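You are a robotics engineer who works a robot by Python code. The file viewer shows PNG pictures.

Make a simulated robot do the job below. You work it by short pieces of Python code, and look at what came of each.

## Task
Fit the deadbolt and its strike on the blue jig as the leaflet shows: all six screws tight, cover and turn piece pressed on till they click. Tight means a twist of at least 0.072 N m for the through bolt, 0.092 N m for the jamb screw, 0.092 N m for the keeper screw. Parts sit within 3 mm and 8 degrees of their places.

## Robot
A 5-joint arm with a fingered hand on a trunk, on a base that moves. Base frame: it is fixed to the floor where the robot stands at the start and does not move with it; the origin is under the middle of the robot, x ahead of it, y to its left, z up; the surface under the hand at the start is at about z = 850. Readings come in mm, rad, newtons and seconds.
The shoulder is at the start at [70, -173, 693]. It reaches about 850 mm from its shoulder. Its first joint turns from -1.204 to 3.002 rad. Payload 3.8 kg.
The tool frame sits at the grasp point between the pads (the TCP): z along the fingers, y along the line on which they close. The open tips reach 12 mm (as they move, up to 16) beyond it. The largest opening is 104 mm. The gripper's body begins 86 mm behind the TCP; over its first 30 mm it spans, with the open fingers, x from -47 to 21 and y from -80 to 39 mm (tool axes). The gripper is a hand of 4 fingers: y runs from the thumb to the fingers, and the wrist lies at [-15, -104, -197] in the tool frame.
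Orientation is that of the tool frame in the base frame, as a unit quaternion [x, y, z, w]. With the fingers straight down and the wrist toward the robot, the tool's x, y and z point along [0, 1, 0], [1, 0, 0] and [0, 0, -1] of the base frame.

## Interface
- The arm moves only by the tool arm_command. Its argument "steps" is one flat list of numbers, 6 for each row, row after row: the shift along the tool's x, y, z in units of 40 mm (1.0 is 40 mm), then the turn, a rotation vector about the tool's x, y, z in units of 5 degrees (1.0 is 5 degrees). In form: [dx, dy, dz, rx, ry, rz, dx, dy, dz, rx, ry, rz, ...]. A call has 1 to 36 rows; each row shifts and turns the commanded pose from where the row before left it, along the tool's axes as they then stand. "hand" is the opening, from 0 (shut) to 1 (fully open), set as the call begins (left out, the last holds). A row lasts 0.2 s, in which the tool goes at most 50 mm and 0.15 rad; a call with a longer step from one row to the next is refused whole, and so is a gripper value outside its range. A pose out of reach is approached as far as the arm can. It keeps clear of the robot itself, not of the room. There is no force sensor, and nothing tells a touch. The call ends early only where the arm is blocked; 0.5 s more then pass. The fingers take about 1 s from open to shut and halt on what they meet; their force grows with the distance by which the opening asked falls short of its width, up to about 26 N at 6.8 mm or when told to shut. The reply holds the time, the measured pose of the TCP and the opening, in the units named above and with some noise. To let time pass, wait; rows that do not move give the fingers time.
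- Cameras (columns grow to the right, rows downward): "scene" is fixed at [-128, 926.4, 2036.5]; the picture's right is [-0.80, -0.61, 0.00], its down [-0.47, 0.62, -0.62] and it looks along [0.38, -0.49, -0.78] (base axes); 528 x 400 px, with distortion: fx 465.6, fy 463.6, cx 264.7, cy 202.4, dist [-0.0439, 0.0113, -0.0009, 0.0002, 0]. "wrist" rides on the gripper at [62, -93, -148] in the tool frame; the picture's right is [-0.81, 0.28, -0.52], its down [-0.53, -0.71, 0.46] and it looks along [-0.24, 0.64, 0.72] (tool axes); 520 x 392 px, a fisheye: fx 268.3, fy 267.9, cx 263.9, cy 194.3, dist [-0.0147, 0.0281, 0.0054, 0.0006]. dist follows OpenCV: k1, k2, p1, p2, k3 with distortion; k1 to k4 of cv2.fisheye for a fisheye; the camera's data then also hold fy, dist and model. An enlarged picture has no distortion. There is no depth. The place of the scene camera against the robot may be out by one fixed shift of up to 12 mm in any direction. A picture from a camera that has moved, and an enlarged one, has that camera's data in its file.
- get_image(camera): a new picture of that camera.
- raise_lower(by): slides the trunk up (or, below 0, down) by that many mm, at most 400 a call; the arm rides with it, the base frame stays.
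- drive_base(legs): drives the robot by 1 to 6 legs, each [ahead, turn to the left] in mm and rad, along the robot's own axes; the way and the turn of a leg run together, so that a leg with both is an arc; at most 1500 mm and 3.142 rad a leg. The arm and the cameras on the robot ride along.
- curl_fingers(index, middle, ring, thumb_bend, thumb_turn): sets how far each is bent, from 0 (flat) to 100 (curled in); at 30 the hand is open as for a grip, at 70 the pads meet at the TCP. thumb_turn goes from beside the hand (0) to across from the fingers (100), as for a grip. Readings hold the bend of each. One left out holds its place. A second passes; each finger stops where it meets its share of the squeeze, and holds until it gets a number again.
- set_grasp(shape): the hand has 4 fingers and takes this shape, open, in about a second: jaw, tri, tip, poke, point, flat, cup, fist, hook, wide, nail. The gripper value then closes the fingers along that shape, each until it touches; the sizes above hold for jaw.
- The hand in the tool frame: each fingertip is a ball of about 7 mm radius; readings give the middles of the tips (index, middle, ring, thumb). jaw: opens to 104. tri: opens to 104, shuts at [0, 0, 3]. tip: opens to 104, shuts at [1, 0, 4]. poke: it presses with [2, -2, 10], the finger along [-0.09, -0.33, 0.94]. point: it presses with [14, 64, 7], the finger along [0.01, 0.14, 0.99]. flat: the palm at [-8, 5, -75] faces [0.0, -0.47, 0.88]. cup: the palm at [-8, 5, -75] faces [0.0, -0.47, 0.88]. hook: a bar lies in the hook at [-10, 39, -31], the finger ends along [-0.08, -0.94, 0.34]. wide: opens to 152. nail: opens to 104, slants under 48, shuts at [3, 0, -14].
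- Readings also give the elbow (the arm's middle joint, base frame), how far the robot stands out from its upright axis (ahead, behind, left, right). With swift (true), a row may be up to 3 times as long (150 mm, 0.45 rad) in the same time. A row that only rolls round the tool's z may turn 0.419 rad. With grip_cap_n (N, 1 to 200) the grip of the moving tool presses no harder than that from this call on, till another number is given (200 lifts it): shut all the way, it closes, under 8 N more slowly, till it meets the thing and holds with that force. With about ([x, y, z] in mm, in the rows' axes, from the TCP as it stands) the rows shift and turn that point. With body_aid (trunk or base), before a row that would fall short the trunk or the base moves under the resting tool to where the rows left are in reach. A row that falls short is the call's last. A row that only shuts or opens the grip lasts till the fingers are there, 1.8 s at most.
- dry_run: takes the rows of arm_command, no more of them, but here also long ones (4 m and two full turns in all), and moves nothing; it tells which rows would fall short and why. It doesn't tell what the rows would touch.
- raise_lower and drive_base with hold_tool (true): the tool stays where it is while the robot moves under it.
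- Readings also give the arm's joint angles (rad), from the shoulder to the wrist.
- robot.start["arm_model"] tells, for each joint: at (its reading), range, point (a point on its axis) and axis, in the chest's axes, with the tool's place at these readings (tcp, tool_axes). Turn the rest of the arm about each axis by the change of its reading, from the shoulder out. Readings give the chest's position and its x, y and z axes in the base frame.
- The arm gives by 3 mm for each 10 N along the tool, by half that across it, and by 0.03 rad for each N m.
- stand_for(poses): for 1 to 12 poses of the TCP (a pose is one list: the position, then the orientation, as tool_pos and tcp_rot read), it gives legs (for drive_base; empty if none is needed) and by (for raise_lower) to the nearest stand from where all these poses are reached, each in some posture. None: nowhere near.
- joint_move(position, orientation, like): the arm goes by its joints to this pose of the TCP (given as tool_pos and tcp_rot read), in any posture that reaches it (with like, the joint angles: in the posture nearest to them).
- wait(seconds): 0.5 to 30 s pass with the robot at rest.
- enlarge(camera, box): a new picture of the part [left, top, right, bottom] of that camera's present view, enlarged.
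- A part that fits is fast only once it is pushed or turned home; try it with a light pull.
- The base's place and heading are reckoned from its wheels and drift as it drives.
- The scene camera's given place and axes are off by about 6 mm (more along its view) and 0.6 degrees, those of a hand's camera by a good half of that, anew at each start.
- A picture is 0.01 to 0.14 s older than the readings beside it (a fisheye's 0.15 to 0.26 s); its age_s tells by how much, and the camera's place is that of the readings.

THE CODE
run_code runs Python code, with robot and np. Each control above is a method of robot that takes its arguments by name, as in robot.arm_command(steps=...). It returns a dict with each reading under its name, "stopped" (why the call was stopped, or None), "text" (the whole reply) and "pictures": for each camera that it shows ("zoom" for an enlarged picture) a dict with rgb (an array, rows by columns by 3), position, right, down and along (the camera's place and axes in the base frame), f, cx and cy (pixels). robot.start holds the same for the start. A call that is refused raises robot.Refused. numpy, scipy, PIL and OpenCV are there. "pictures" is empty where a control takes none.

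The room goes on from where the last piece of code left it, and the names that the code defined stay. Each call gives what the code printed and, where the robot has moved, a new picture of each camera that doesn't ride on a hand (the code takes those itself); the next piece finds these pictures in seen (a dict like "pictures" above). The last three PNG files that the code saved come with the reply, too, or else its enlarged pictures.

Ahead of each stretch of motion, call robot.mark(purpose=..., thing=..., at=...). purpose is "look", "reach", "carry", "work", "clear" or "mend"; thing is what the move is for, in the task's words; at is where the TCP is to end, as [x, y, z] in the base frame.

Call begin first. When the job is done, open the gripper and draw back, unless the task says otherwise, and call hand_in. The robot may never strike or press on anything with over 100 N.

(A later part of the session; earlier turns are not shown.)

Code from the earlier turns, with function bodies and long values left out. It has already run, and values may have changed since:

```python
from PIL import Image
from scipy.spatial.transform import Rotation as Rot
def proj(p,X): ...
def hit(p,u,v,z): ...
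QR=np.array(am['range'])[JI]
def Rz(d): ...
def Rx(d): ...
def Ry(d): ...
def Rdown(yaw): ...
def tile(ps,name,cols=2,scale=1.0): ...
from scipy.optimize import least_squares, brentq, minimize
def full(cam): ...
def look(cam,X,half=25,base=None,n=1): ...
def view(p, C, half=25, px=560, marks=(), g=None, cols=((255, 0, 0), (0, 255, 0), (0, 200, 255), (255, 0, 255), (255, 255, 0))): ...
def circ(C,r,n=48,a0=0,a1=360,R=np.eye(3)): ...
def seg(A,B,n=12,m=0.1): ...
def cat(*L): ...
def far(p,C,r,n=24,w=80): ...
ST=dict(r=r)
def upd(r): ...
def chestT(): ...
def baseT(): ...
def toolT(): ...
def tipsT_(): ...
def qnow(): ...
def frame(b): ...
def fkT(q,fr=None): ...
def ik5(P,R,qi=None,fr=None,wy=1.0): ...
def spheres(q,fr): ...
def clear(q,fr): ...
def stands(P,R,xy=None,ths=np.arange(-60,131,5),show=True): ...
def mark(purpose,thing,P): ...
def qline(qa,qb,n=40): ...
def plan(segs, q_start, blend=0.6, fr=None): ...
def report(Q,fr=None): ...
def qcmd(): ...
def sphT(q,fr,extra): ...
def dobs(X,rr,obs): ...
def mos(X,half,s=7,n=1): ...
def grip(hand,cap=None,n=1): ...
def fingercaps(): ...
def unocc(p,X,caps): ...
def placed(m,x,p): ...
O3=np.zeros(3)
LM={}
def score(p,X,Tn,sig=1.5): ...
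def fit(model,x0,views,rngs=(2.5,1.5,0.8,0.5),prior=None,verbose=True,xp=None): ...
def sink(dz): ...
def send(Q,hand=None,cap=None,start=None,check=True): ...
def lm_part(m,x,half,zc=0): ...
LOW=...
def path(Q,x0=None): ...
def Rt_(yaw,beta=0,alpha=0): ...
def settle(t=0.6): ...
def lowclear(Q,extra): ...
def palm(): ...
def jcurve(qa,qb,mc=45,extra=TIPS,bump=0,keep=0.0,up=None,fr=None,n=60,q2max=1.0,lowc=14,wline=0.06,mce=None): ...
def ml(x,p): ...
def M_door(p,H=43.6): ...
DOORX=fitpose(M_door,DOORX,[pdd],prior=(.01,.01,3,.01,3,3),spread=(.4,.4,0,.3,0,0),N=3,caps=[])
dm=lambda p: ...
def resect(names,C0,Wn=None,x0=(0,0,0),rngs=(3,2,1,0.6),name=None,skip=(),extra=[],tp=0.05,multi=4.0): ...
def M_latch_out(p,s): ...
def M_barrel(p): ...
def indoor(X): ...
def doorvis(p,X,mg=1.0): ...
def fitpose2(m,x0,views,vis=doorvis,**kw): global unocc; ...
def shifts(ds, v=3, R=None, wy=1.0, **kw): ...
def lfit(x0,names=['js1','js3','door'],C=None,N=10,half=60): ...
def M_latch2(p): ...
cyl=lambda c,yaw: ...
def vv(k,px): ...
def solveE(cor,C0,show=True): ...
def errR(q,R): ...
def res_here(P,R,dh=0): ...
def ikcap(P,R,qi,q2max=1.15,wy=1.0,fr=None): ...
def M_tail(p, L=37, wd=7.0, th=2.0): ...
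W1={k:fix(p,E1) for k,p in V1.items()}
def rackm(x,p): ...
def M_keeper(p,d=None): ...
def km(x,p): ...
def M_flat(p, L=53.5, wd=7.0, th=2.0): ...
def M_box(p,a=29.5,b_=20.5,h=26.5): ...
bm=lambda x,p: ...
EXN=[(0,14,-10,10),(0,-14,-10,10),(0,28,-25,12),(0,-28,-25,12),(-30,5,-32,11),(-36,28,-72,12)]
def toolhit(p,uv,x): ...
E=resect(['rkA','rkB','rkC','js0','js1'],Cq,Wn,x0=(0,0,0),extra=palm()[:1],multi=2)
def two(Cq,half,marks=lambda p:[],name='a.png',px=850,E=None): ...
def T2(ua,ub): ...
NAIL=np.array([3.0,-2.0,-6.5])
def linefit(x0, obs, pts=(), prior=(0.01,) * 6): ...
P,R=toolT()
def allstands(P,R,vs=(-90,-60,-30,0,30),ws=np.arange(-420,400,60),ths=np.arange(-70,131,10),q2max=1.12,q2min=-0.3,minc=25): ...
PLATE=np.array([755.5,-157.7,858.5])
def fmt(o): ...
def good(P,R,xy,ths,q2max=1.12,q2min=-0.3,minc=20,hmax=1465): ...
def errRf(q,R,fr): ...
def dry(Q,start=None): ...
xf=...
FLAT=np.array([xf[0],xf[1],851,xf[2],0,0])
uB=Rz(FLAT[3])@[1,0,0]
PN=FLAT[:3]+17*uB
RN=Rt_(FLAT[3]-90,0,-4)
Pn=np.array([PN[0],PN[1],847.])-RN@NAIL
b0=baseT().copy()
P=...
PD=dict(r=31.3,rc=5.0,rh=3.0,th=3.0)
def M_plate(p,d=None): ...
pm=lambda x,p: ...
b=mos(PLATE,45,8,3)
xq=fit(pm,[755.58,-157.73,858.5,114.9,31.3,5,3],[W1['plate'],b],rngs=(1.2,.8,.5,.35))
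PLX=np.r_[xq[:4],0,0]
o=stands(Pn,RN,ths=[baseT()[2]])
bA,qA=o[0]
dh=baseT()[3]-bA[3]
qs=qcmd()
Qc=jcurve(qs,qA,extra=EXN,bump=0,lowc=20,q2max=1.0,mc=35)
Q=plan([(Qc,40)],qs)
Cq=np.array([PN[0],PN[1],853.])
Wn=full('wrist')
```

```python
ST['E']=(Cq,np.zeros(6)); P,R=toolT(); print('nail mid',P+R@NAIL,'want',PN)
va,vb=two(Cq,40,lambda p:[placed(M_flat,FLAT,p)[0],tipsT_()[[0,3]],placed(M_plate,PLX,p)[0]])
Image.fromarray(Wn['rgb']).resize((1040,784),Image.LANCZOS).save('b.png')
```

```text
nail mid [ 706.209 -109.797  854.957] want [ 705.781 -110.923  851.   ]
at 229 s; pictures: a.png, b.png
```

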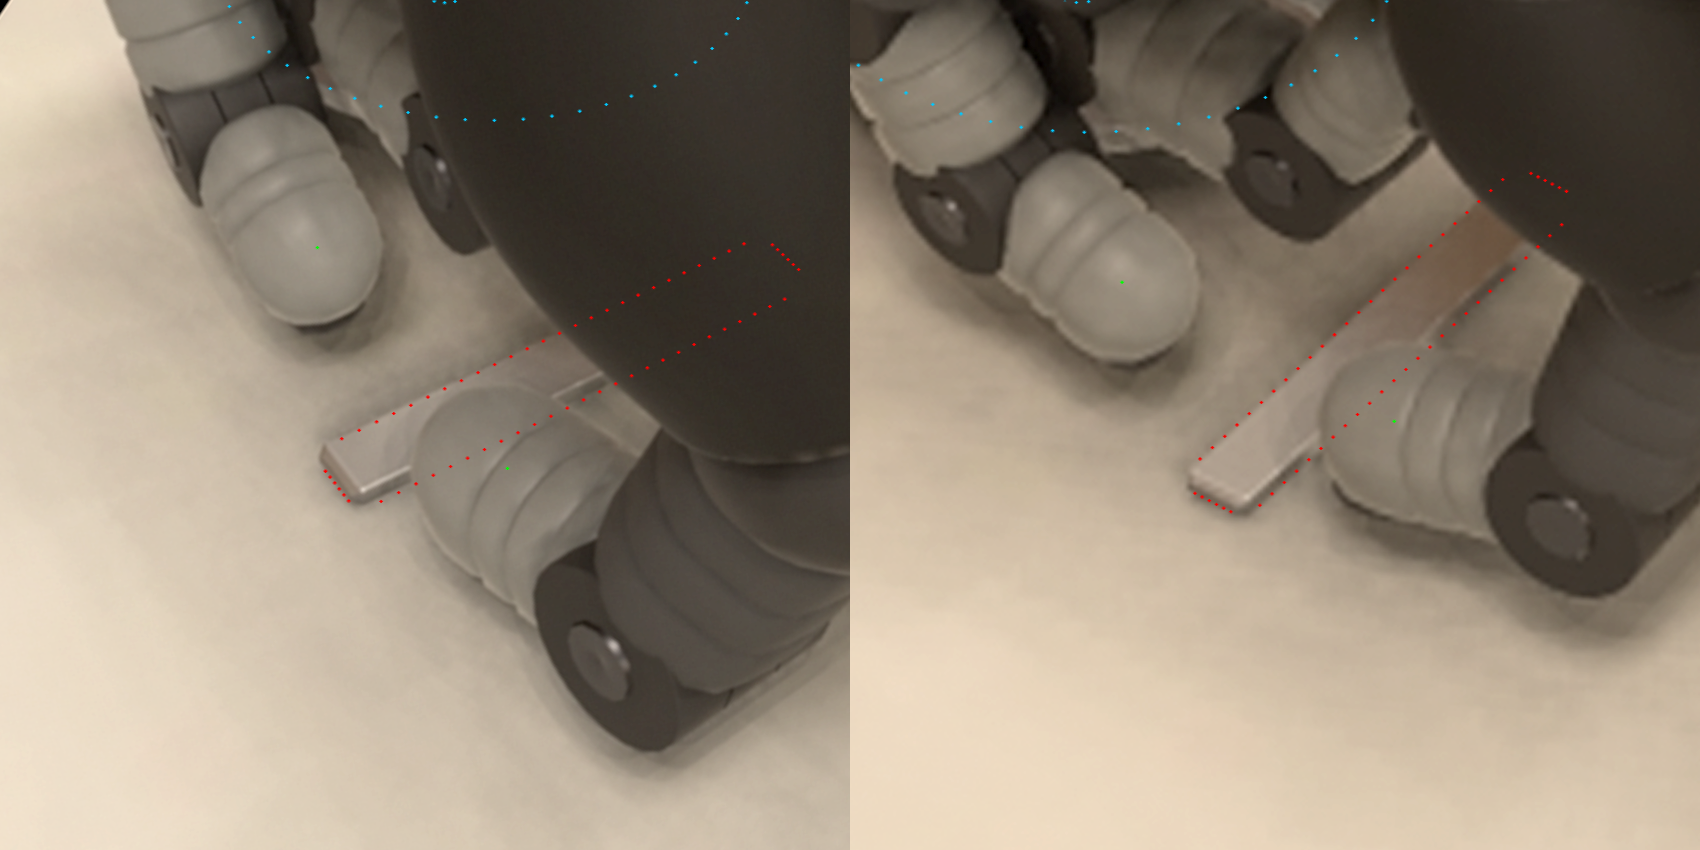

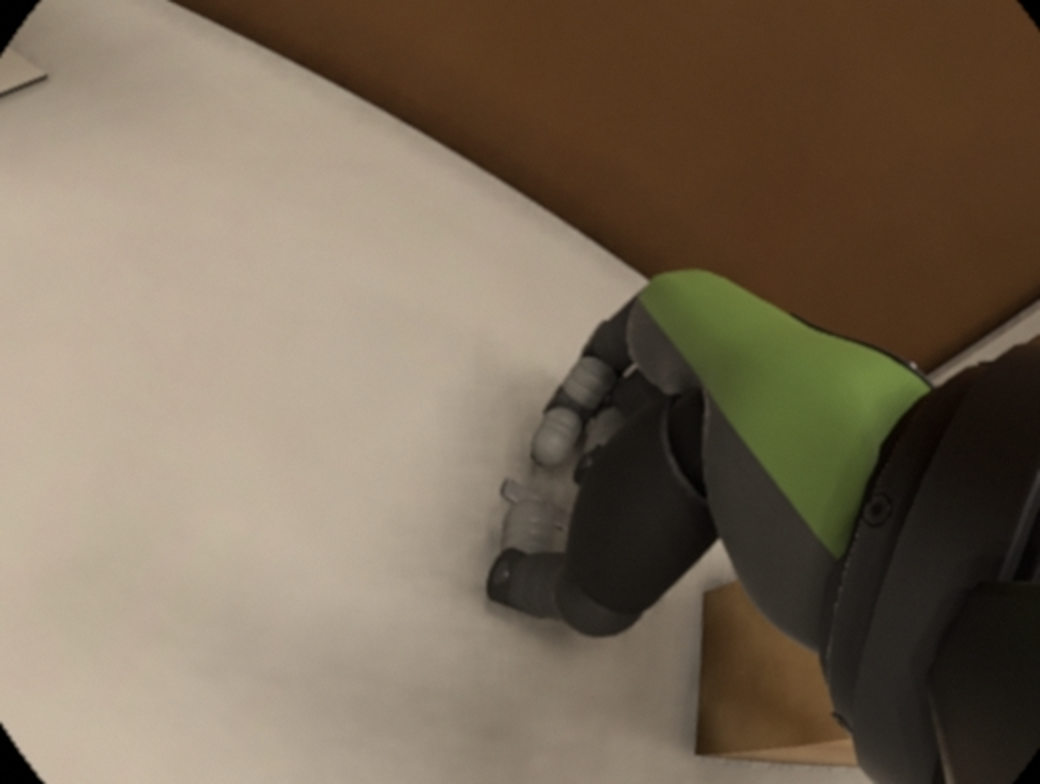

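```python
shifts([(-0.4,-1.6,-8.0)],v=3.5); settle(0.5); qs=qcmd(); print(ST['cmd'][0],toolT()[0],ST['r']['fingertips'])
def ikw(X,off,R,qi,wts=(1,1,1),fr=None,q2max=1.15):
    # put the tool point `off` at X; attitude errors about the table axes are weighted by wts
    fr=fr or chestT(); hi=QR[:,1]-0.01; hi[1]=q2max; off=np.asarray(off,float)
    def f(q):
        P,Q=fkT(q,fr); return np.r_[(P+Q@off-X)*20,np.degrees(Rot.from_matrix(Q@R.T).as_rotvec())*wts]
    return least_squares(f,np.clip(qi,QR[:,0]+0.011,hi-0.001),bounds=(QR[:,0]+0.01,hi)).x
XL=np.array([429,36.5,931.6]); RL=Rt_(0,0,-4)
qL=ikw(XL,NAIL,RL,qs,(3,1,1.0)); print(qL.round(2),errR(qL,RL))
qL1=ikw(XL+[0,0,22],NAIL,RL,qL,(3,1,1.0)); Pc,Rc0=ST['cmd']; q1=ik5(Pc+[0,0,20],Rc0,qs)
EXB=EXN+[(-42,-3,0,5),(12,-3,-7,3)]
Qc=jcurve(q1,qL1,extra=EXB,bump=22,lowc=18,q2max=1.0,mc=30); QC=plan([(qline(qs,q1,6),10),(Qc,44),(qline(qL1,qL,6),14)],qs); report(QC); path(QC); print(dry(QC))
va,vb=two(Cq,40,lambda p:[placed(M_flat,FLAT,p)[0],tipsT_()[[0,3]]])
```

```text
t 230.3 tool [ 707.12 -115.16  841.29] ypr [-4.76  3.46  0.17] gap 15.9 base [ -24.4  -239.03   66.29 1429.19]
[ 706.158 -114.454  840.412] [ 707.237 -115.077  840.786] [[3.1, 15.2, -13.2], [-9.2, -3.9, -46.1], [-24.6, -7.1, -54.9], [1.5, -15.9, -16.5]]
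[ 0.01  0.33  1.78 -1.57  1.1 ] [ 1.01 18.34  6.09]
rows 14 clear (43, 'table') end [429.6  33.8 924.7] [  6.07 -14.23   0.45] [ 0.01  0.33  1.78 -1.57  1.1 ]
[[ 706.6 -114.6  846.5   -4.9    3.8   -0.2    0.7]
 [ 706.6 -114.6  854.1   -5.1    4.2   -0.5    0.7]
 [ 703.4 -112.1  861.5   -4.9    4.4   -1.     0.7]
 [ 690.8 -102.7  871.1   -3.9    3.9   -2.2    0.7]
 [ 666.4  -86.3  885.1   -2.2    2.9   -3.9    0.7]
 [ 633.2  -67.   900.9   -0.3    1.5   -5.     0.7]
 [ 597.   -47.8  915.3    1.3   -0.3   -5.2    0.6]
 [ 559.7  -29.1  927.2    2.8   -2.4   -4.7    0.6]
 [ 521.8  -10.4  936.4    4.    -5.1   -3.5    0.5]
 [ 484.2    7.9  942.6    4.9   -8.2   -2.     0.5]
 [ 452.6   23.   945.7    5.6  -11.1   -0.6    0.4]
 [ 434.2   31.8  944.2    5.9  -13.1    0.3    0.4]
 [ 429.8   33.9  934.2    6.   -13.9    0.5    0.3]
 [ 429.6   33.8  924.7    6.1  -14.2    0.5    0.3]]
every row is in reach
at 231 s; pictures: scene, a.png
```

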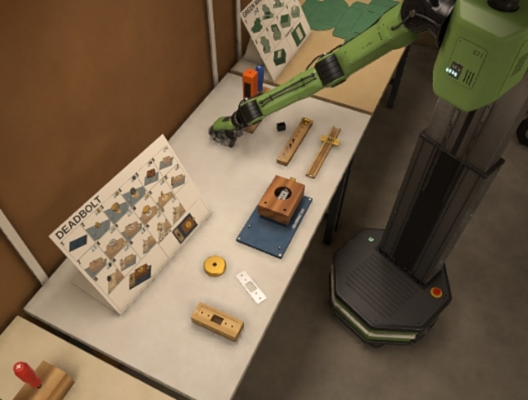

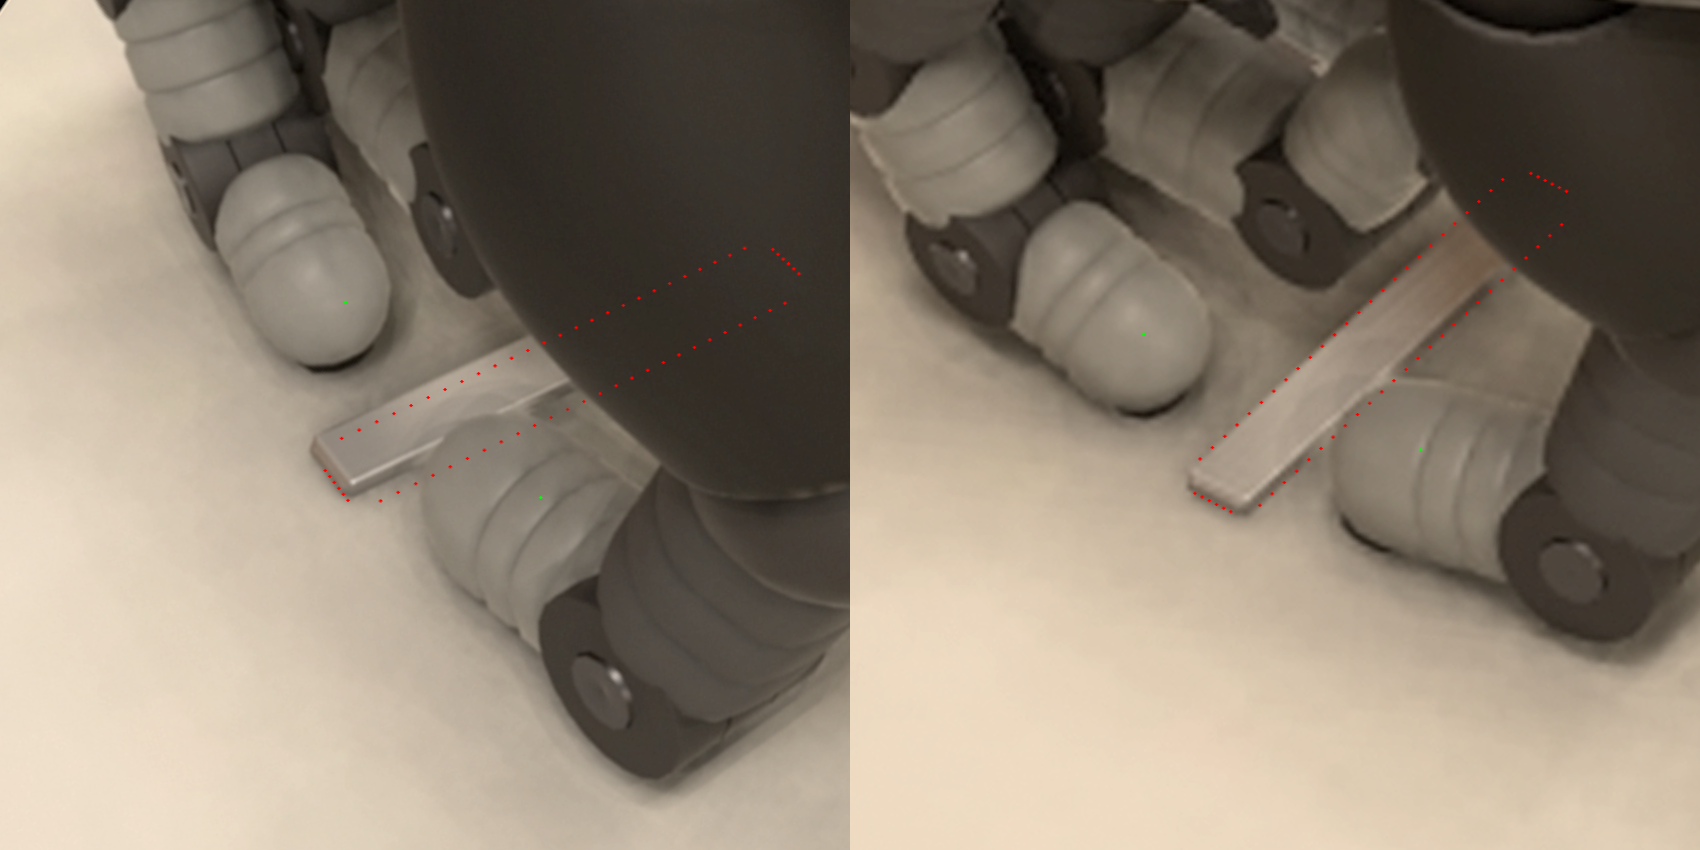

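```python
shifts([(0,0,-1.0)],v=2)
XL=np.array([430,36.0,932.3]); qs=ik5(*ST['cmd'],qnow()); qL=ikw(XL,NAIL,RL,qL,(3,1,1.0)); qL1=ikw(XL+[0,0,24],NAIL,RL,qL,(3,1,1.0))
Qc=jcurve(q1,qL1,extra=EXB,bump=24,lowc=18,q2max=1.0,mc=30); QC=plan([(qline(qs,q1,6),10),(Qc,44),(qline(qL1,qL,6),12)],qs); t_=dry(QC); print(t_); assert t_.startswith('every')
r=grip(0,cap=5,n=1); ft=r['fingertips']; sep=ft[0][1]-ft[3][1]; print('sep',sep)
if 16<sep<23:
    mark('mend','tailpiece',fkT(qL)[0]); r=send(QC,check=False); ft=r['fingertips']; print(ft,ft[0][1]-ft[3][1])
    grip(16/104,n=1); settle(0.5)
Cq=np.array([428,20,932.]); va,vb=two(Cq,50)
```

```text
t 231.1 tool [ 707.26 -114.98  840.79] ypr [-4.76  3.46  0.17] gap 16.7 base [ -24.2  -239.07   66.29 1429.19]
every row is in reach
t 231.8 tool [ 705.71 -113.55  840.89] ypr [-4.76  3.46  0.17] gap 6.6 base [ -24.62 -239.09   66.3  1429.09]
[[4.1, 8.0, -14.4], [-9.2, -3.9, -46.1], [-24.6, -7.1, -54.9], [2.1, -10.9, -15.4]] [75.0, 93.0, 95.0, 50.0, 100.0]
sep 18.9
t 235.3 tool [429.67  33.42 926.19] ypr [  5.89 -14.23   0.42] gap 1.2 base [ -23.97 -240.45   66.29 1429.49]
[[4.2, 5.7, -12.9], [-9.1, -3.6, -56.6], [-24.4, -4.1, -62.8], [2.1, -12.2, -15.1]] 17.9
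t 236.6 tool [429.95  33.27 926.39] ypr [  5.89 -14.23   0.42] gap 16.4 base [ -23.99 -240.54   66.29 1429.49]
[[2.9, 16.3, -14.0], [-9.6, -4.0, -48.1], [-24.5, -7.6, -55.9], [1.7, -16.2, -15.2]] [73.0, 93.0, 95.0, 50.0, 100.0]
at 237 s; pictures: scene, a.png
```

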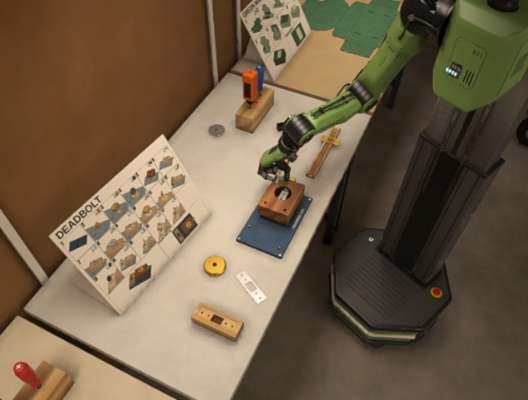

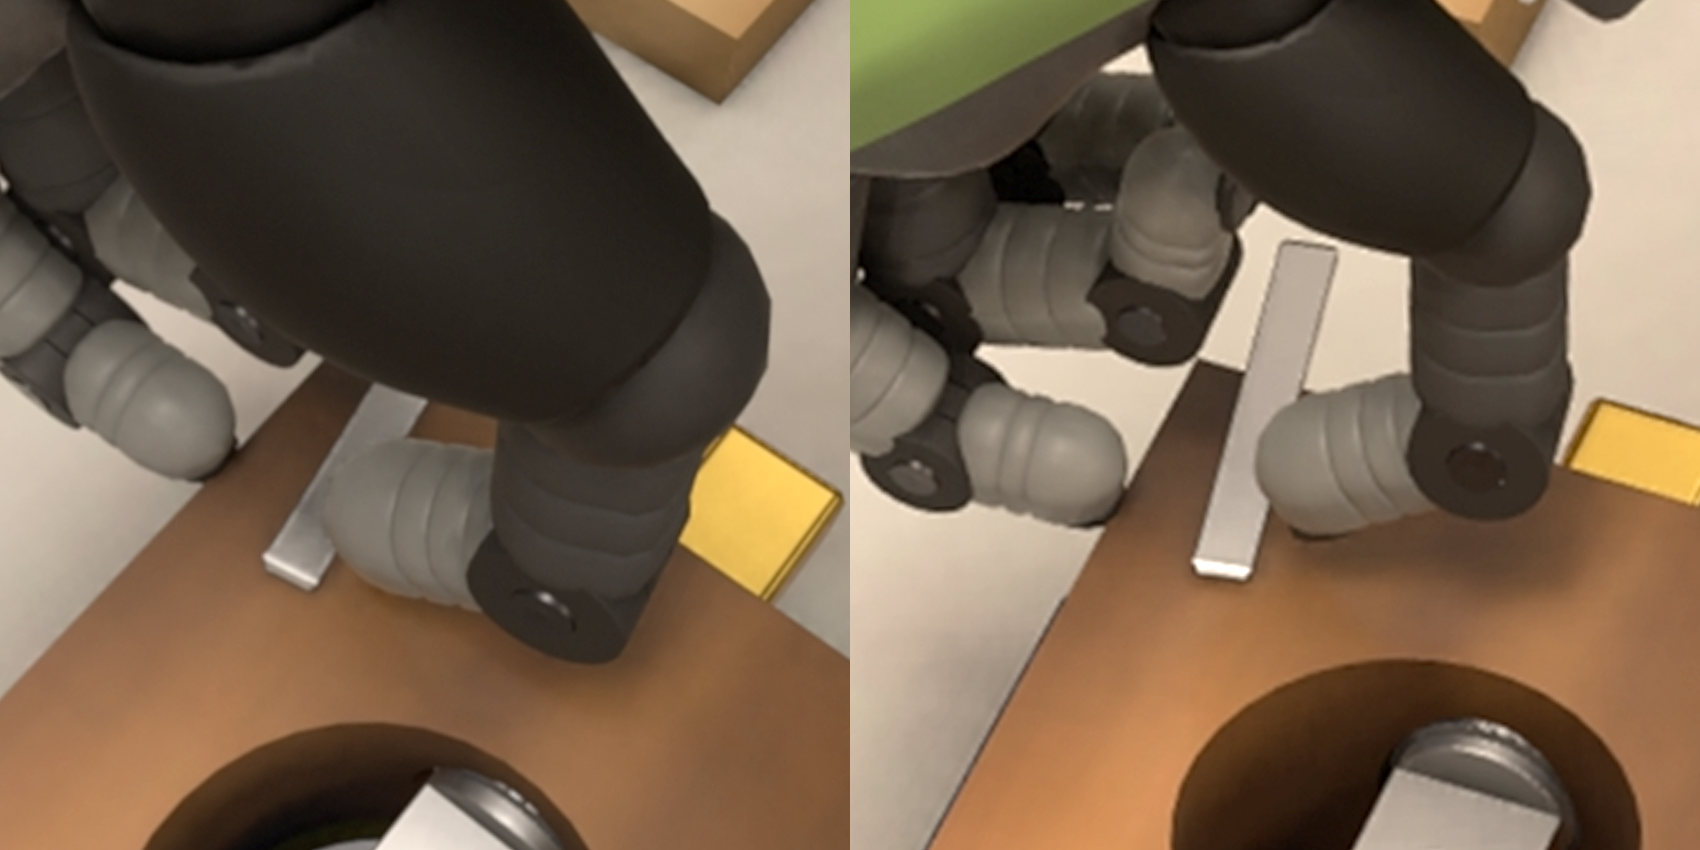

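```python
b=mos(Cq,50,8,3)
e1=hit(vb,373,566,932.8); e2=hit(vb,458,243,932.8); print(e1,e2); m_=(e1+e2)/2; y0=np.degrees(np.arctan2(*(e1-e2)[1::-1]))
xf=fit(lambda x,p:placed(lambda q:M_flat(q,54,7.3,2.0),[x[0],x[1],931.8,x[2],0,0],p),[m_[0],m_[1],y0],[b],rngs=(1.2,.8,.5,.4))
FLAT=np.array([xf[0],xf[1],931.8,xf[2],0,0]); uB=Rz(FLAT[3])@[1,0,0]; print('outer end',FLAT[:3]-27*uB)
tile([view(b,Cq,40,600,marks=[placed(M_flat,FLAT,b)[0],placed(M_door,DOORX,b)[0]])],'a.png',1)
PBk=FLAT[:3]-18.5*uB
def RB_(p,beta): Rb=Rz(FLAT[3])@Ry(p); return Rb[:,[1,2,0]]@Ry(-beta)
for beta in (10,18,22,26,30):
    print('beta',beta,'C',fmt(good(np.array([391,72,940.]),Rt_(90,beta),baseT()[:2],np.arange(40,100,3.),hmax=1480)))
    for p in (30,38): print('    p',p,'B',fmt(good(PBk,RB_(p,beta),baseT()[:2],np.arange(40,100,3.),minc=10)))
```

```text
[425.031  43.465 932.8  ] [434.875  -7.816 932.8  ]
fit [429.73  17.87 100.91] med 0.033
outer end [434.834  -8.647 931.8  ]
beta 10 C 94/1454/1.06
    p 30 B 52/1139/1.06 55/1197/0.96 58/1243/0.88 61/1285/0.82 64/1322/0.76 67/1357/0.70 70/1389/0.65 73/1419/0.61 76/1445/0.57
    p 38 B 55/1195/1.09 58/1244/0.99 61/1285/0.91 64/1323/0.84 67/1358/0.78 70/1390/0.72 73/1421/0.67 76/1450/0.62
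beta 18 C 91/1442/0.93
    p 30 B 52/1167/0.92 55/1224/0.82 58/1273/0.75 61/1316/0.68 64/1357/0.63 67/1394/0.58 70/1429/0.53 73/1460/0.50
    p 38 B 52/1157/1.08 55/1219/0.95 58/1269/0.85 61/1314/0.77 64/1354/0.71 67/1393/0.65 70/1429/0.59 73/1462/0.55
beta 22 C 43/1367/-0.29 46/1324/-0.24 49/1250/-0.19 88/1436/0.81
    p 30 B 52/1179/0.85 55/1238/0.75 58/1288/0.68 61/1334/0.62 64/1376/0.56 67/1416/0.51 70/1452/0.48
    p 38 B 52/1166/1.00 55/1230/0.87 58/1283/0.77 61/1329/0.70 64/1372/0.63 67/1413/0.58 70/1451/0.53
beta 26 C 43/1438/-0.27 46/1417/-0.22 49/1386/-0.18 52/1331/-0.12 79/1457/0.49 82/1430/0.62 85/1399/0.80
    p 30 B 52/1191/0.77 55/1252/0.68 58/1305/0.60 61/1353/0.55 64/1398/0.49 67/1440/0.45
    p 38 B 52/1175/0.92 55/1242/0.79 58/1297/0.69 61/1346/0.62 64/1392/0.56 67/1436/0.50
beta 30 C 61/1333/0.09 64/1374/0.16 67/1386/0.23 70/1389/0.31 73/1387/0.40 76/1381/0.50 79/1372/0.61 82/1360/0.75 85/1341/0.96
    p 30 B 52/1203/0.69 55/1267/0.60 58/1323/0.53 61/1375/0.47 64/1423/0.43
    p 38 B 52/1185/0.83 55/1255/0.70 58/1314/0.61 61/1366/0.54 64/1416/0.48 67/1462/0.43
at 237 s; pictures: a.png
```

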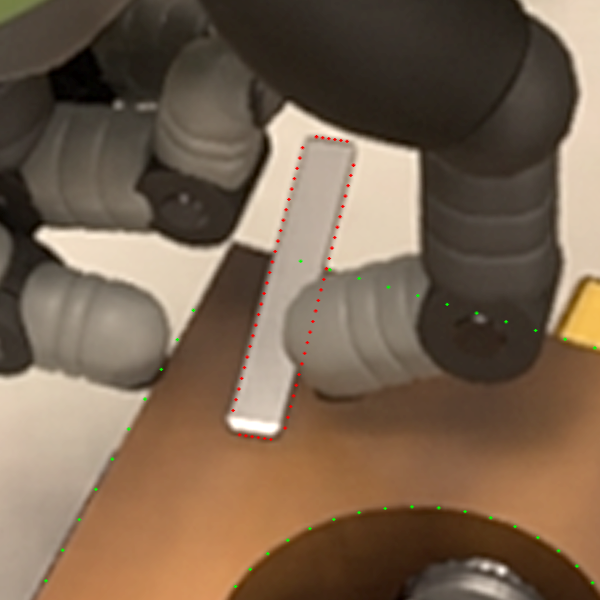

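```python
BETA=29; RBk=RB_(32,BETA); BALL=np.array([1.2,-1.2,3.4]); PBt=PBk-RBk@BALL
bB,qB=good(PBt,RBk,baseT()[:2],[baseT()[2]],minc=5,hmax=1490)[0]; print(bB,qB,clear(qB,frame(bB))); stands(PBt,RBk,ths=[baseT()[2]])
frB=frame(bB)
for h in (1380,1420,1450,1480):
    fr=frame(np.r_[bB[:3],h]); q=ik5([391,72,940.],Rt_(90,BETA),np.array([-0.1,0.2,2.1,-1.3,-0.4]),fr); print(h,q.round(2),errRf(q,Rt_(90,BETA),fr))
qB0=ik5(PBt-24*uB,RBk,qB,frB); print(qB0.round(2),errRf(qB0,RBk,frB))
LOW['bar']=([420,-10,928.],[440,46,934]); LOW['jigtop']=([338,11,850.],[442,149,931])
qs=ik5(*ST['cmd'],qnow())
EXT=[(1,16,3,9),(1,-16,3,9),(2,28,-15,11),(0,-35,-10,11),(-30,12,-33,11),(-11,12,-25,11),(0,-55,-45,14)]
Pc,Rc0=fkT(qs,frB); q1=ik5(Pc+[0,-8,16],Rc0,qs,frB)
Qc=jcurve(q1,qB0,extra=EXT,bump=0,lowc=14,q2max=1.0,mc=25,fr=frB); Q=plan([(qline(qs,q1,6),14),(Qc,36)],qs)
print(np.array([np.r_[fkT(q,frB)[0],q] for q in Q]).round(2)); print([round(float(dobs(*[a[-len(EXT):] for a in sphT(q,frB,EXT)],LOW).min())) for q in Q])
X,rr=spheres(qB,frB); print(dobs(X,rr,LOW).round())
```

```text
[np.float64(-23.9865658314911), np.float64(-240.5431533196213), np.float64(66.29475650891422), np.float64(1452.9710043995524)] [-0.321  0.425  1.104  0.97   0.144] (34, 'table')
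th  66.3 h  1453 q [-0.32  0.43  1.1   0.97  0.14] sens [ 0.    0.07 -0.1 ] (34, 'table') los 54
1380 [-0.15  0.22  2.09 -1.15 -0.46] [-0.13 -0.64 -0.54]
1420 [-0.17  0.2   1.97 -1.01 -0.47] [-0.01 -0.07 -0.06]
1450 [-0.18  0.19  1.87 -0.91 -0.48] [0.06 0.28 0.25]
1480 [-0.18  0.17  1.76 -0.81 -0.49] [0.12 0.58 0.51]
[-0.35  0.46  1.07  1.04  0.17] [ 0.01 -0.25  1.79]
[[430.56  29.03 957.67   0.01   0.34   1.82  -1.6    1.1 ]
 [432.51  24.31 963.74  -0.01   0.36   1.85  -1.6    1.09]
 [437.67  20.49 963.44  -0.05   0.38   1.87  -1.54   1.05]
 [443.99  16.65 962.34  -0.09   0.41   1.89  -1.45   1.  ]
 [449.76  13.56 961.48  -0.13   0.43   1.9   -1.35   0.94]
 [454.7   11.29 960.74  -0.18   0.46   1.91  -1.25   0.89]
 [458.8    9.77 960.02  -0.22   0.48   1.91  -1.14   0.84]
 [462.05   8.84 959.23  -0.26   0.51   1.91  -1.03   0.79]
 [464.48   8.35 958.28  -0.29   0.53   1.9   -0.91   0.74]
 [466.13   8.13 957.12  -0.33   0.55   1.89  -0.79   0.69]
 [467.05   7.94 955.72  -0.36   0.57   1.87  -0.66   0.64]
 [467.35   7.55 954.06  -0.39   0.59   1.84  -0.53   0.6 ]
 [467.13   6.66 952.17  -0.42   0.61   1.8   -0.38   0.55]
 [466.56   5.   950.09  -0.44   0.62   1.75  -0.23   0.5 ]
 [465.71   2.21 947.92  -0.46   0.63   1.69  -0.06   0.45]
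 [464.64  -1.93 945.73  -0.47   0.63   1.61   0.12   0.4 ]
 [463.14  -7.41 943.63  -0.46   0.62   1.52   0.3    0.35]
 [460.71 -13.68 941.61  -0.45   0.6    1.42   0.49   0.3 ]
 [456.4  -19.84 939.48  -0.43   0.56   1.31   0.68   0.25]
 [449.43 -24.4  937.27  -0.4    0.52   1.2    0.86   0.21]
 [441.47 -26.35 935.48  -0.36   0.48   1.11   0.99   0.18]
 [437.63 -26.32 934.7   -0.35   0.46   1.07   1.04   0.17]]
[9, 15, 18, 18, 17, 15, 14, 14, 14, 14, 14, 14, 13, 14, 14, 14, 15, 16, 12, 7, 5, 5]
[556. 250. 500. 202. 436. 156. 372. 113. 309.  70. 246.  23.  26.  20.  44.  51.  26.]
at 237 s; pictures: none, as the robot has not moved
```

```python
mark('mend','tailpiece',PBt); sink(baseT()[3]-bB[3]); upd(robot.set_grasp(shape='tip'))
qs=qcmd(); qB=ik5(PBt,RBk,qB); qB0=ik5(PBt-26*uB,RBk,qB); print(errR(qB,RBk))
Qc=jcurve(qs,qB0,extra=EXT,bump=28,lowc=14,q2max=1.0,mc=25,wline=0.15); Q=plan([(Qc,36)],qs); path(Q[::2]); print([lowclear([q],EXT) for q in Q]); print(dry(Q))
Cq=FLAT[:3]; b=mos(Cq,50,8,2); tile([view(b,Cq,50,600,marks=[placed(M_flat,FLAT,b)[0]])],'a.png',1)
```

```text
t 238.1 tool [430.53  35.19 947.89] ypr [  5.96 -14.14   0.49] gap 16.3 base [ -22.34 -239.44   66.3  1448.99]
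[-0.02 -0.07  0.55]
[[431.1  31.9 950.2   7.5 -13.3   0.8   0.3]
 [434.5  25.7 954.6  16.2  -8.6   2.7   0.4]
 [437.   20.4 960.6  26.9  -3.1   5.4   0.4]
 [437.2  17.5 966.   37.7   1.7   8.8   0.5]
 [435.3  15.8 969.6  48.6   5.7  12.9   0.5]
 [432.3  13.6 970.6  59.5   8.5  18.    0.6]
 [430.3   8.6 968.7  70.2  10.4  24.1   0.6]
 [432.7  -1.5 963.8  80.   11.4  31.1   0.7]
 [440.6 -17.1 955.8  87.1  12.7  38.7   0.6]
 [444.4 -29.3 943.5  88.9  15.3  45.3   0.5]
 [438.  -28.3 934.7  87.3  17.3  47.8   0.5]]
[2.3, 5.2, 9.0, 12.8, 14.9, 16.7, 18.3, 19.4, 20.0, 20.0, 19.3, 17.9, 15.7, 12.8, 9.3, 7.6, 9.7, 14.7, 12.7, 7.5, 5.6]
every row is in reach
at 245 s; pictures: scene, a.png
```

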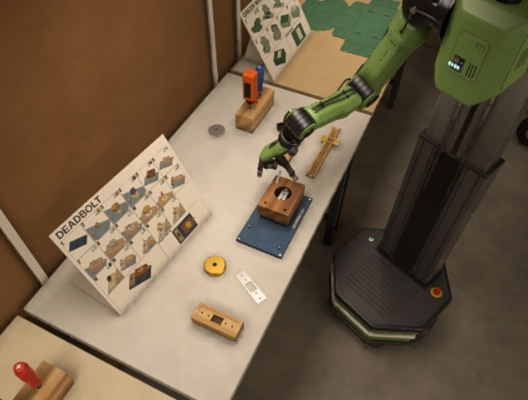

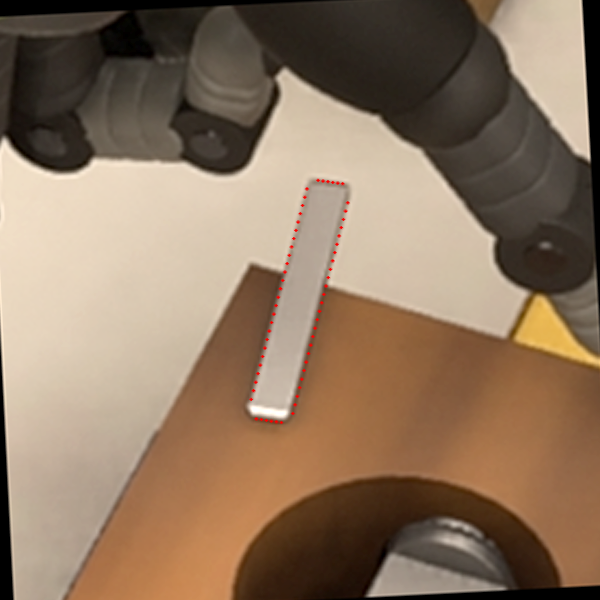

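```python
send(Q,hand=18/104,cap=200); settle(0.6)
Cq=PBk-8*uB; Wn=full('wrist')
try:
    E=resect(['js0','js1','door','rkA'],Cq,Wn,x0=(0,0,0),extra=palm()[:1],multi=3,name='b.png')
except Exception as e: print(e); E=(Cq,np.zeros(6))
ST['E']=E; P,R=toolT(); P=P-E[1][:3]; print('ball mid',P+R@BALL,'want',PBk-26*uB, ST['r']['fingertips'])
va,vb=two(Cq,42,lambda p:[placed(M_flat,FLAT,p)[0],tipsT_()[[0,3]]-E[1][:3]])
```

```text
t 251.6 tool [438.78 -28.95 935.89] ypr [87.2  17.24 47.8 ] gap 17.3 base [ -22.79 -239.66   66.29 1448.99]
resect [ 1.28 -7.45 -0.51  0.06 -0.13  0.09] scores [np.float32(0.41), np.float32(0.36), np.float32(0.26), np.float32(0.24)] {'js0': (np.float32(0.25), [1.6, 1.6]), 'js1': (np.float32(0.71), [0.1, -0.1]), 'door': (np.float32(0.27), [-0.0, 0.3])}
ball mid [437.631 -19.07  933.389] want [438.146 -25.831 931.8  ] [[1.5, 15.5, 4.6], [-8.5, -4.5, -46.5], [-25.1, -6.0, -55.0], [-0.5, -16.9, 3.0]]
at 252 s; pictures: scene, b.png, a.png
```

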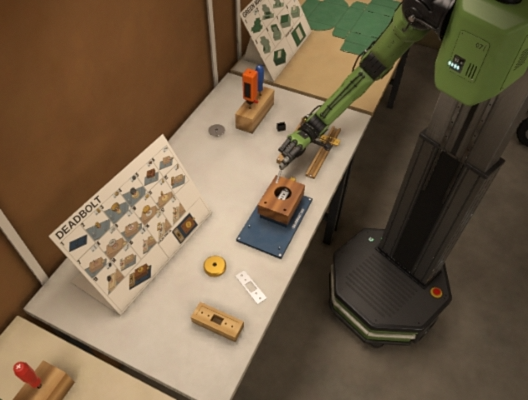

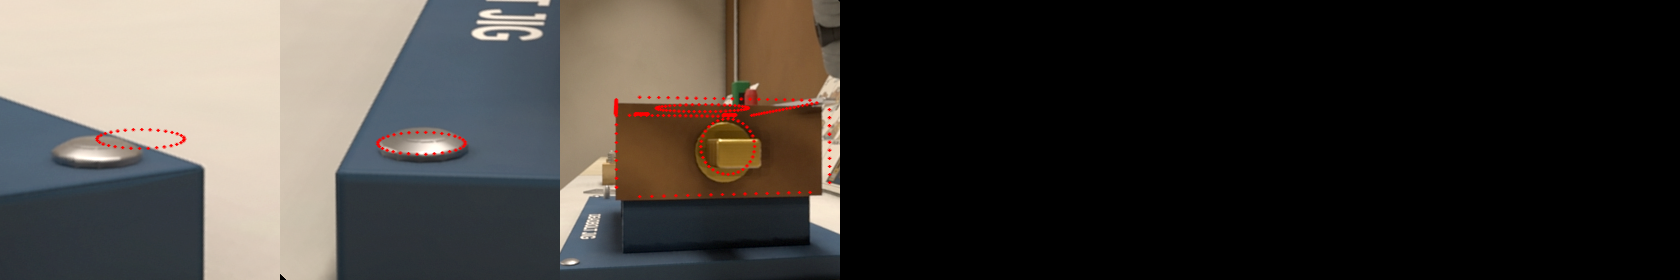

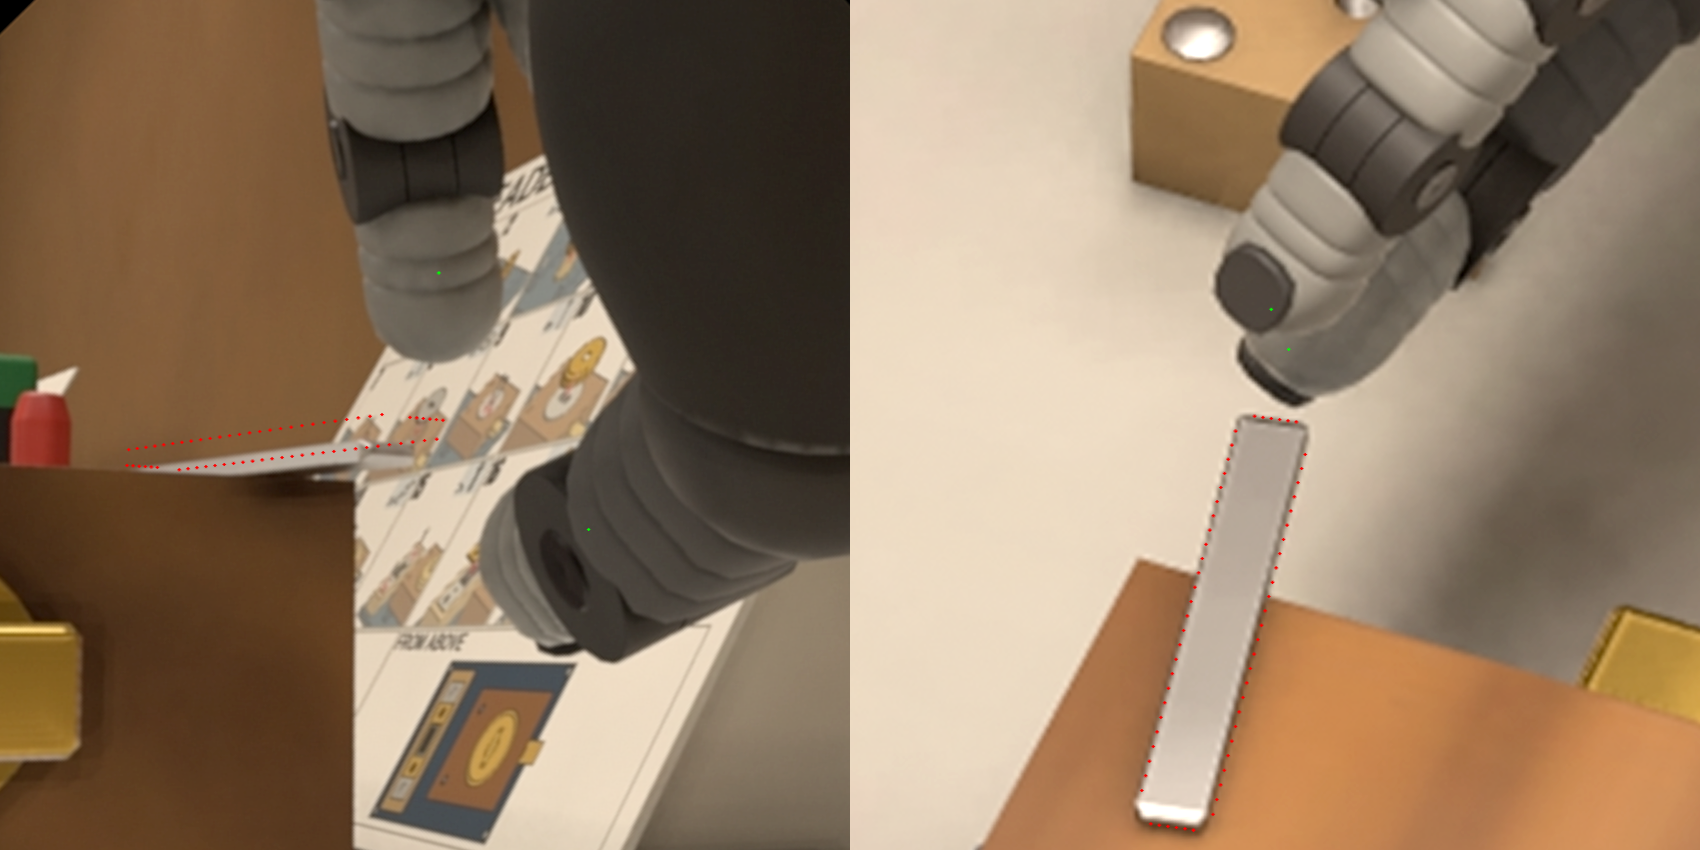

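```python
def M_doorfront(p):
    H=43.6; return cat(seg([67.55,-50,H],[67.55,30,H],20),seg([67.55,-50,0],[67.55,50,0],20),seg([67.55,-50,0],[67.55,-50,H],14),seg([67.55,50,0],[67.55,50,H],14),circ([67.55+1.2,0,21.2],13.8,24,R=Ry(90)))
LM['doorF']=dict(C=np.array([391,12.3,909.]),half=56,m=lambda p:placed(M_doorfront,DOORX,p))
E=resect(['js0','js1','doorF'],Cq,Wn,x0=(0,0,1),extra=palm()[:1],multi=3,name='b.png'); ST['E']=E
P,R=toolT(); P=P-E[1][:3]; print('ball mid',P+R@BALL,'want',PBk-26*uB)
va,vb=two(Cq,42,lambda p:[placed(M_flat,FLAT,p)[0],tipsT_()[[0,3]]-E[1][:3]])
```

```text
resect [ 0.95 -0.17 -0.89 -0.01 -0.02  0.02] scores [np.float32(0.25), np.float32(0.23), np.float32(0.22), np.float32(0.21)] {'js0': (np.float32(0.27), [0.6, -0.2]), 'js1': (np.float32(0.12), [0.1, -0.3]), 'doorF': (np.float32(0.37), [0.0, -0.0])}
ball mid [437.961 -26.353 933.777] want [438.146 -25.831 931.8  ]
at 252 s; pictures: b.png, a.png
```

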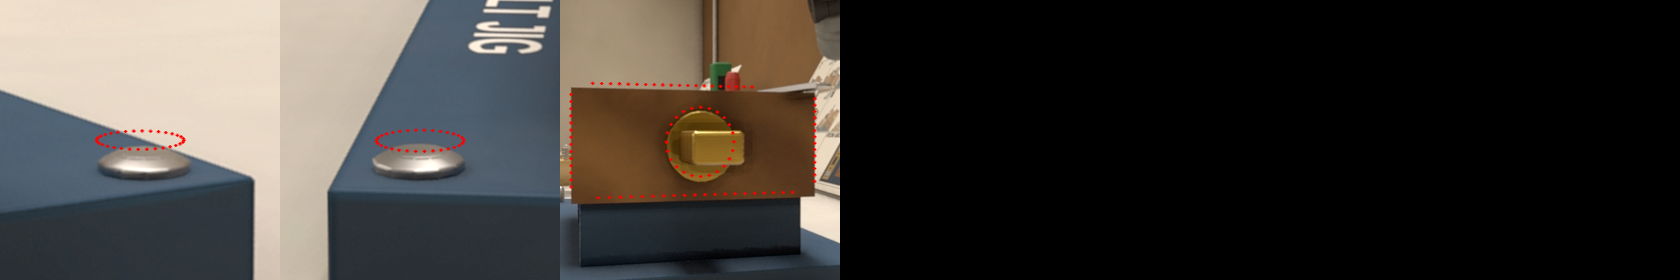

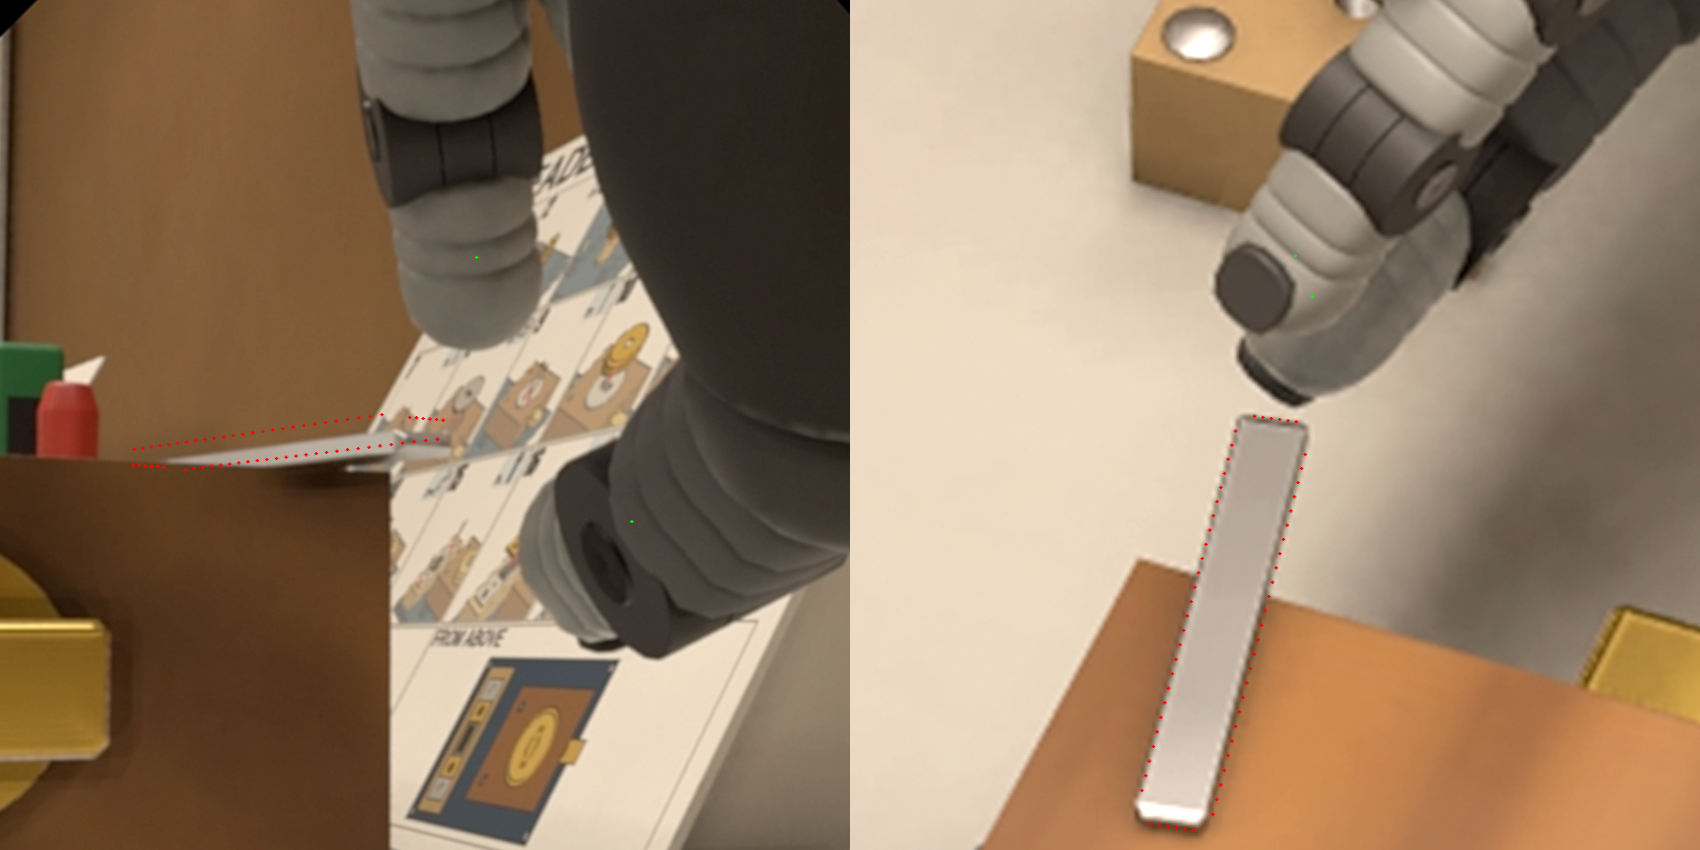

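```python
def resect(names,C0,Wn=None,x0=(0,0,0),rngs=(3,2,1,0.6),name=None,skip=(),extra=[],tp=0.05,multi=4.0,zp=0.12):
    Wn=Wn or full('wrist'); caps=fingercaps()+list(extra); vs=[]; C0=np.asarray(C0,float); x0=np.asarray(x0,float)
    for k in names:
        if k not in LM: continue
        l=LM[k]; uv=proj(Wn,l['C']+x0)[0]
        if k in skip or not(14<uv[0]<506 and 14<uv[1]<378) or Wn['along']@(l['C']-Wn['position'])<0.45*np.linalg.norm(l['C']-Wn['position']): continue
        X,Tn=l['m'](Wn); ok=unocc(Wn,X+x0,caps)
        if ok.mean()<0.5: continue
        p=look('wrist',l['C']+x0,l['half']*1.3+multi,Wn,2); p['lm']=(X[ok],Tn[ok]);p['k']=k; vs.append(p)
    if not vs: print('no landmarks'); return C0,np.r_[x0,0,0,0]
    def mod(x,p):
        dR=Rot.from_rotvec(np.radians(x[3:])).as_matrix(); return C0+(p['lm'][0]-C0)@dR.T+x[:3],p['lm'][1]@dR.T
    def sc(x): return [float(score(p,*mod(x,p),max(1.0,round(0.25*p['f']/np.linalg.norm(LM[p['k']]['C']-p['position']),1))))/len(p['lm'][0]) for p in vs]
    starts=[O3]
    if multi:
        G=[np.array([i,j,k])*multi/2 for i in range(-3,4) for j in range(-3,4) for k in range(-2,3)]
        def coarse(x): return np.mean([float(score(p,*mod(x,p),max(1.0,round(0.9*p['f']/np.linalg.norm(LM[p['k']]['C']-p['position']),1))))/len(p['lm'][0]) for p in vs])
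        G.sort(key=lambda s:-coarse(np.r_[x0+s,0,0,0])); starts+=G[:6]
    out=[]
    for s in starts:
        x=fit(mod,np.r_[x0+s,0,0,0],vs,rngs if s is O3 else rngs[1:],prior=(tp,tp,zp,2.5,2.5,1.0),verbose=False,xp=np.r_[x0,0,0,0]); out.append((np.mean(sc(x)),x))
    out.sort(key=lambda o:-o[0]); x=out[0][1]
    print('resect',x.round(2),'scores',[round(float(o[0]),2) for o in out[:4]],{p['k']:round(s_,2) for p,s_ in zip(vs,sc(x))})
    if name: tile([view(p,LM[p['k']]['C']+x[:3],LM[p['k']]['half'],280,marks=[mod(x,p)[0]]) for p in vs],name,6)
    return C0,x
Eold=E; E=resect(['js0','js1','doorF'],Cq,Wn,x0=(0,0,-1),extra=palm()[:1],multi=3,name='b.png'); ST['E']=E
P,R=toolT(); P=P-E[1][:3]; print('ball mid',P+R@BALL,'want',PBk-26*uB)
Cq2=P+R@BALL+4*uB; va,vb=two(Cq2,30,lambda p:[placed(M_flat,FLAT,p)[0],tipsT_()[[0,3]]-E[1][:3]])
```

```text
resect [ 0.89 -0.38 -2.82 -0.02  0.03 -0.01] scores [0.69, 0.69, 0.69, 0.68] {'js0': 0.62, 'js1': 0.69, 'doorF': 0.77}
ball mid [438.021 -26.144 935.7  ] want [438.146 -25.831 931.8  ]
at 252 s; pictures: b.png, a.png
```

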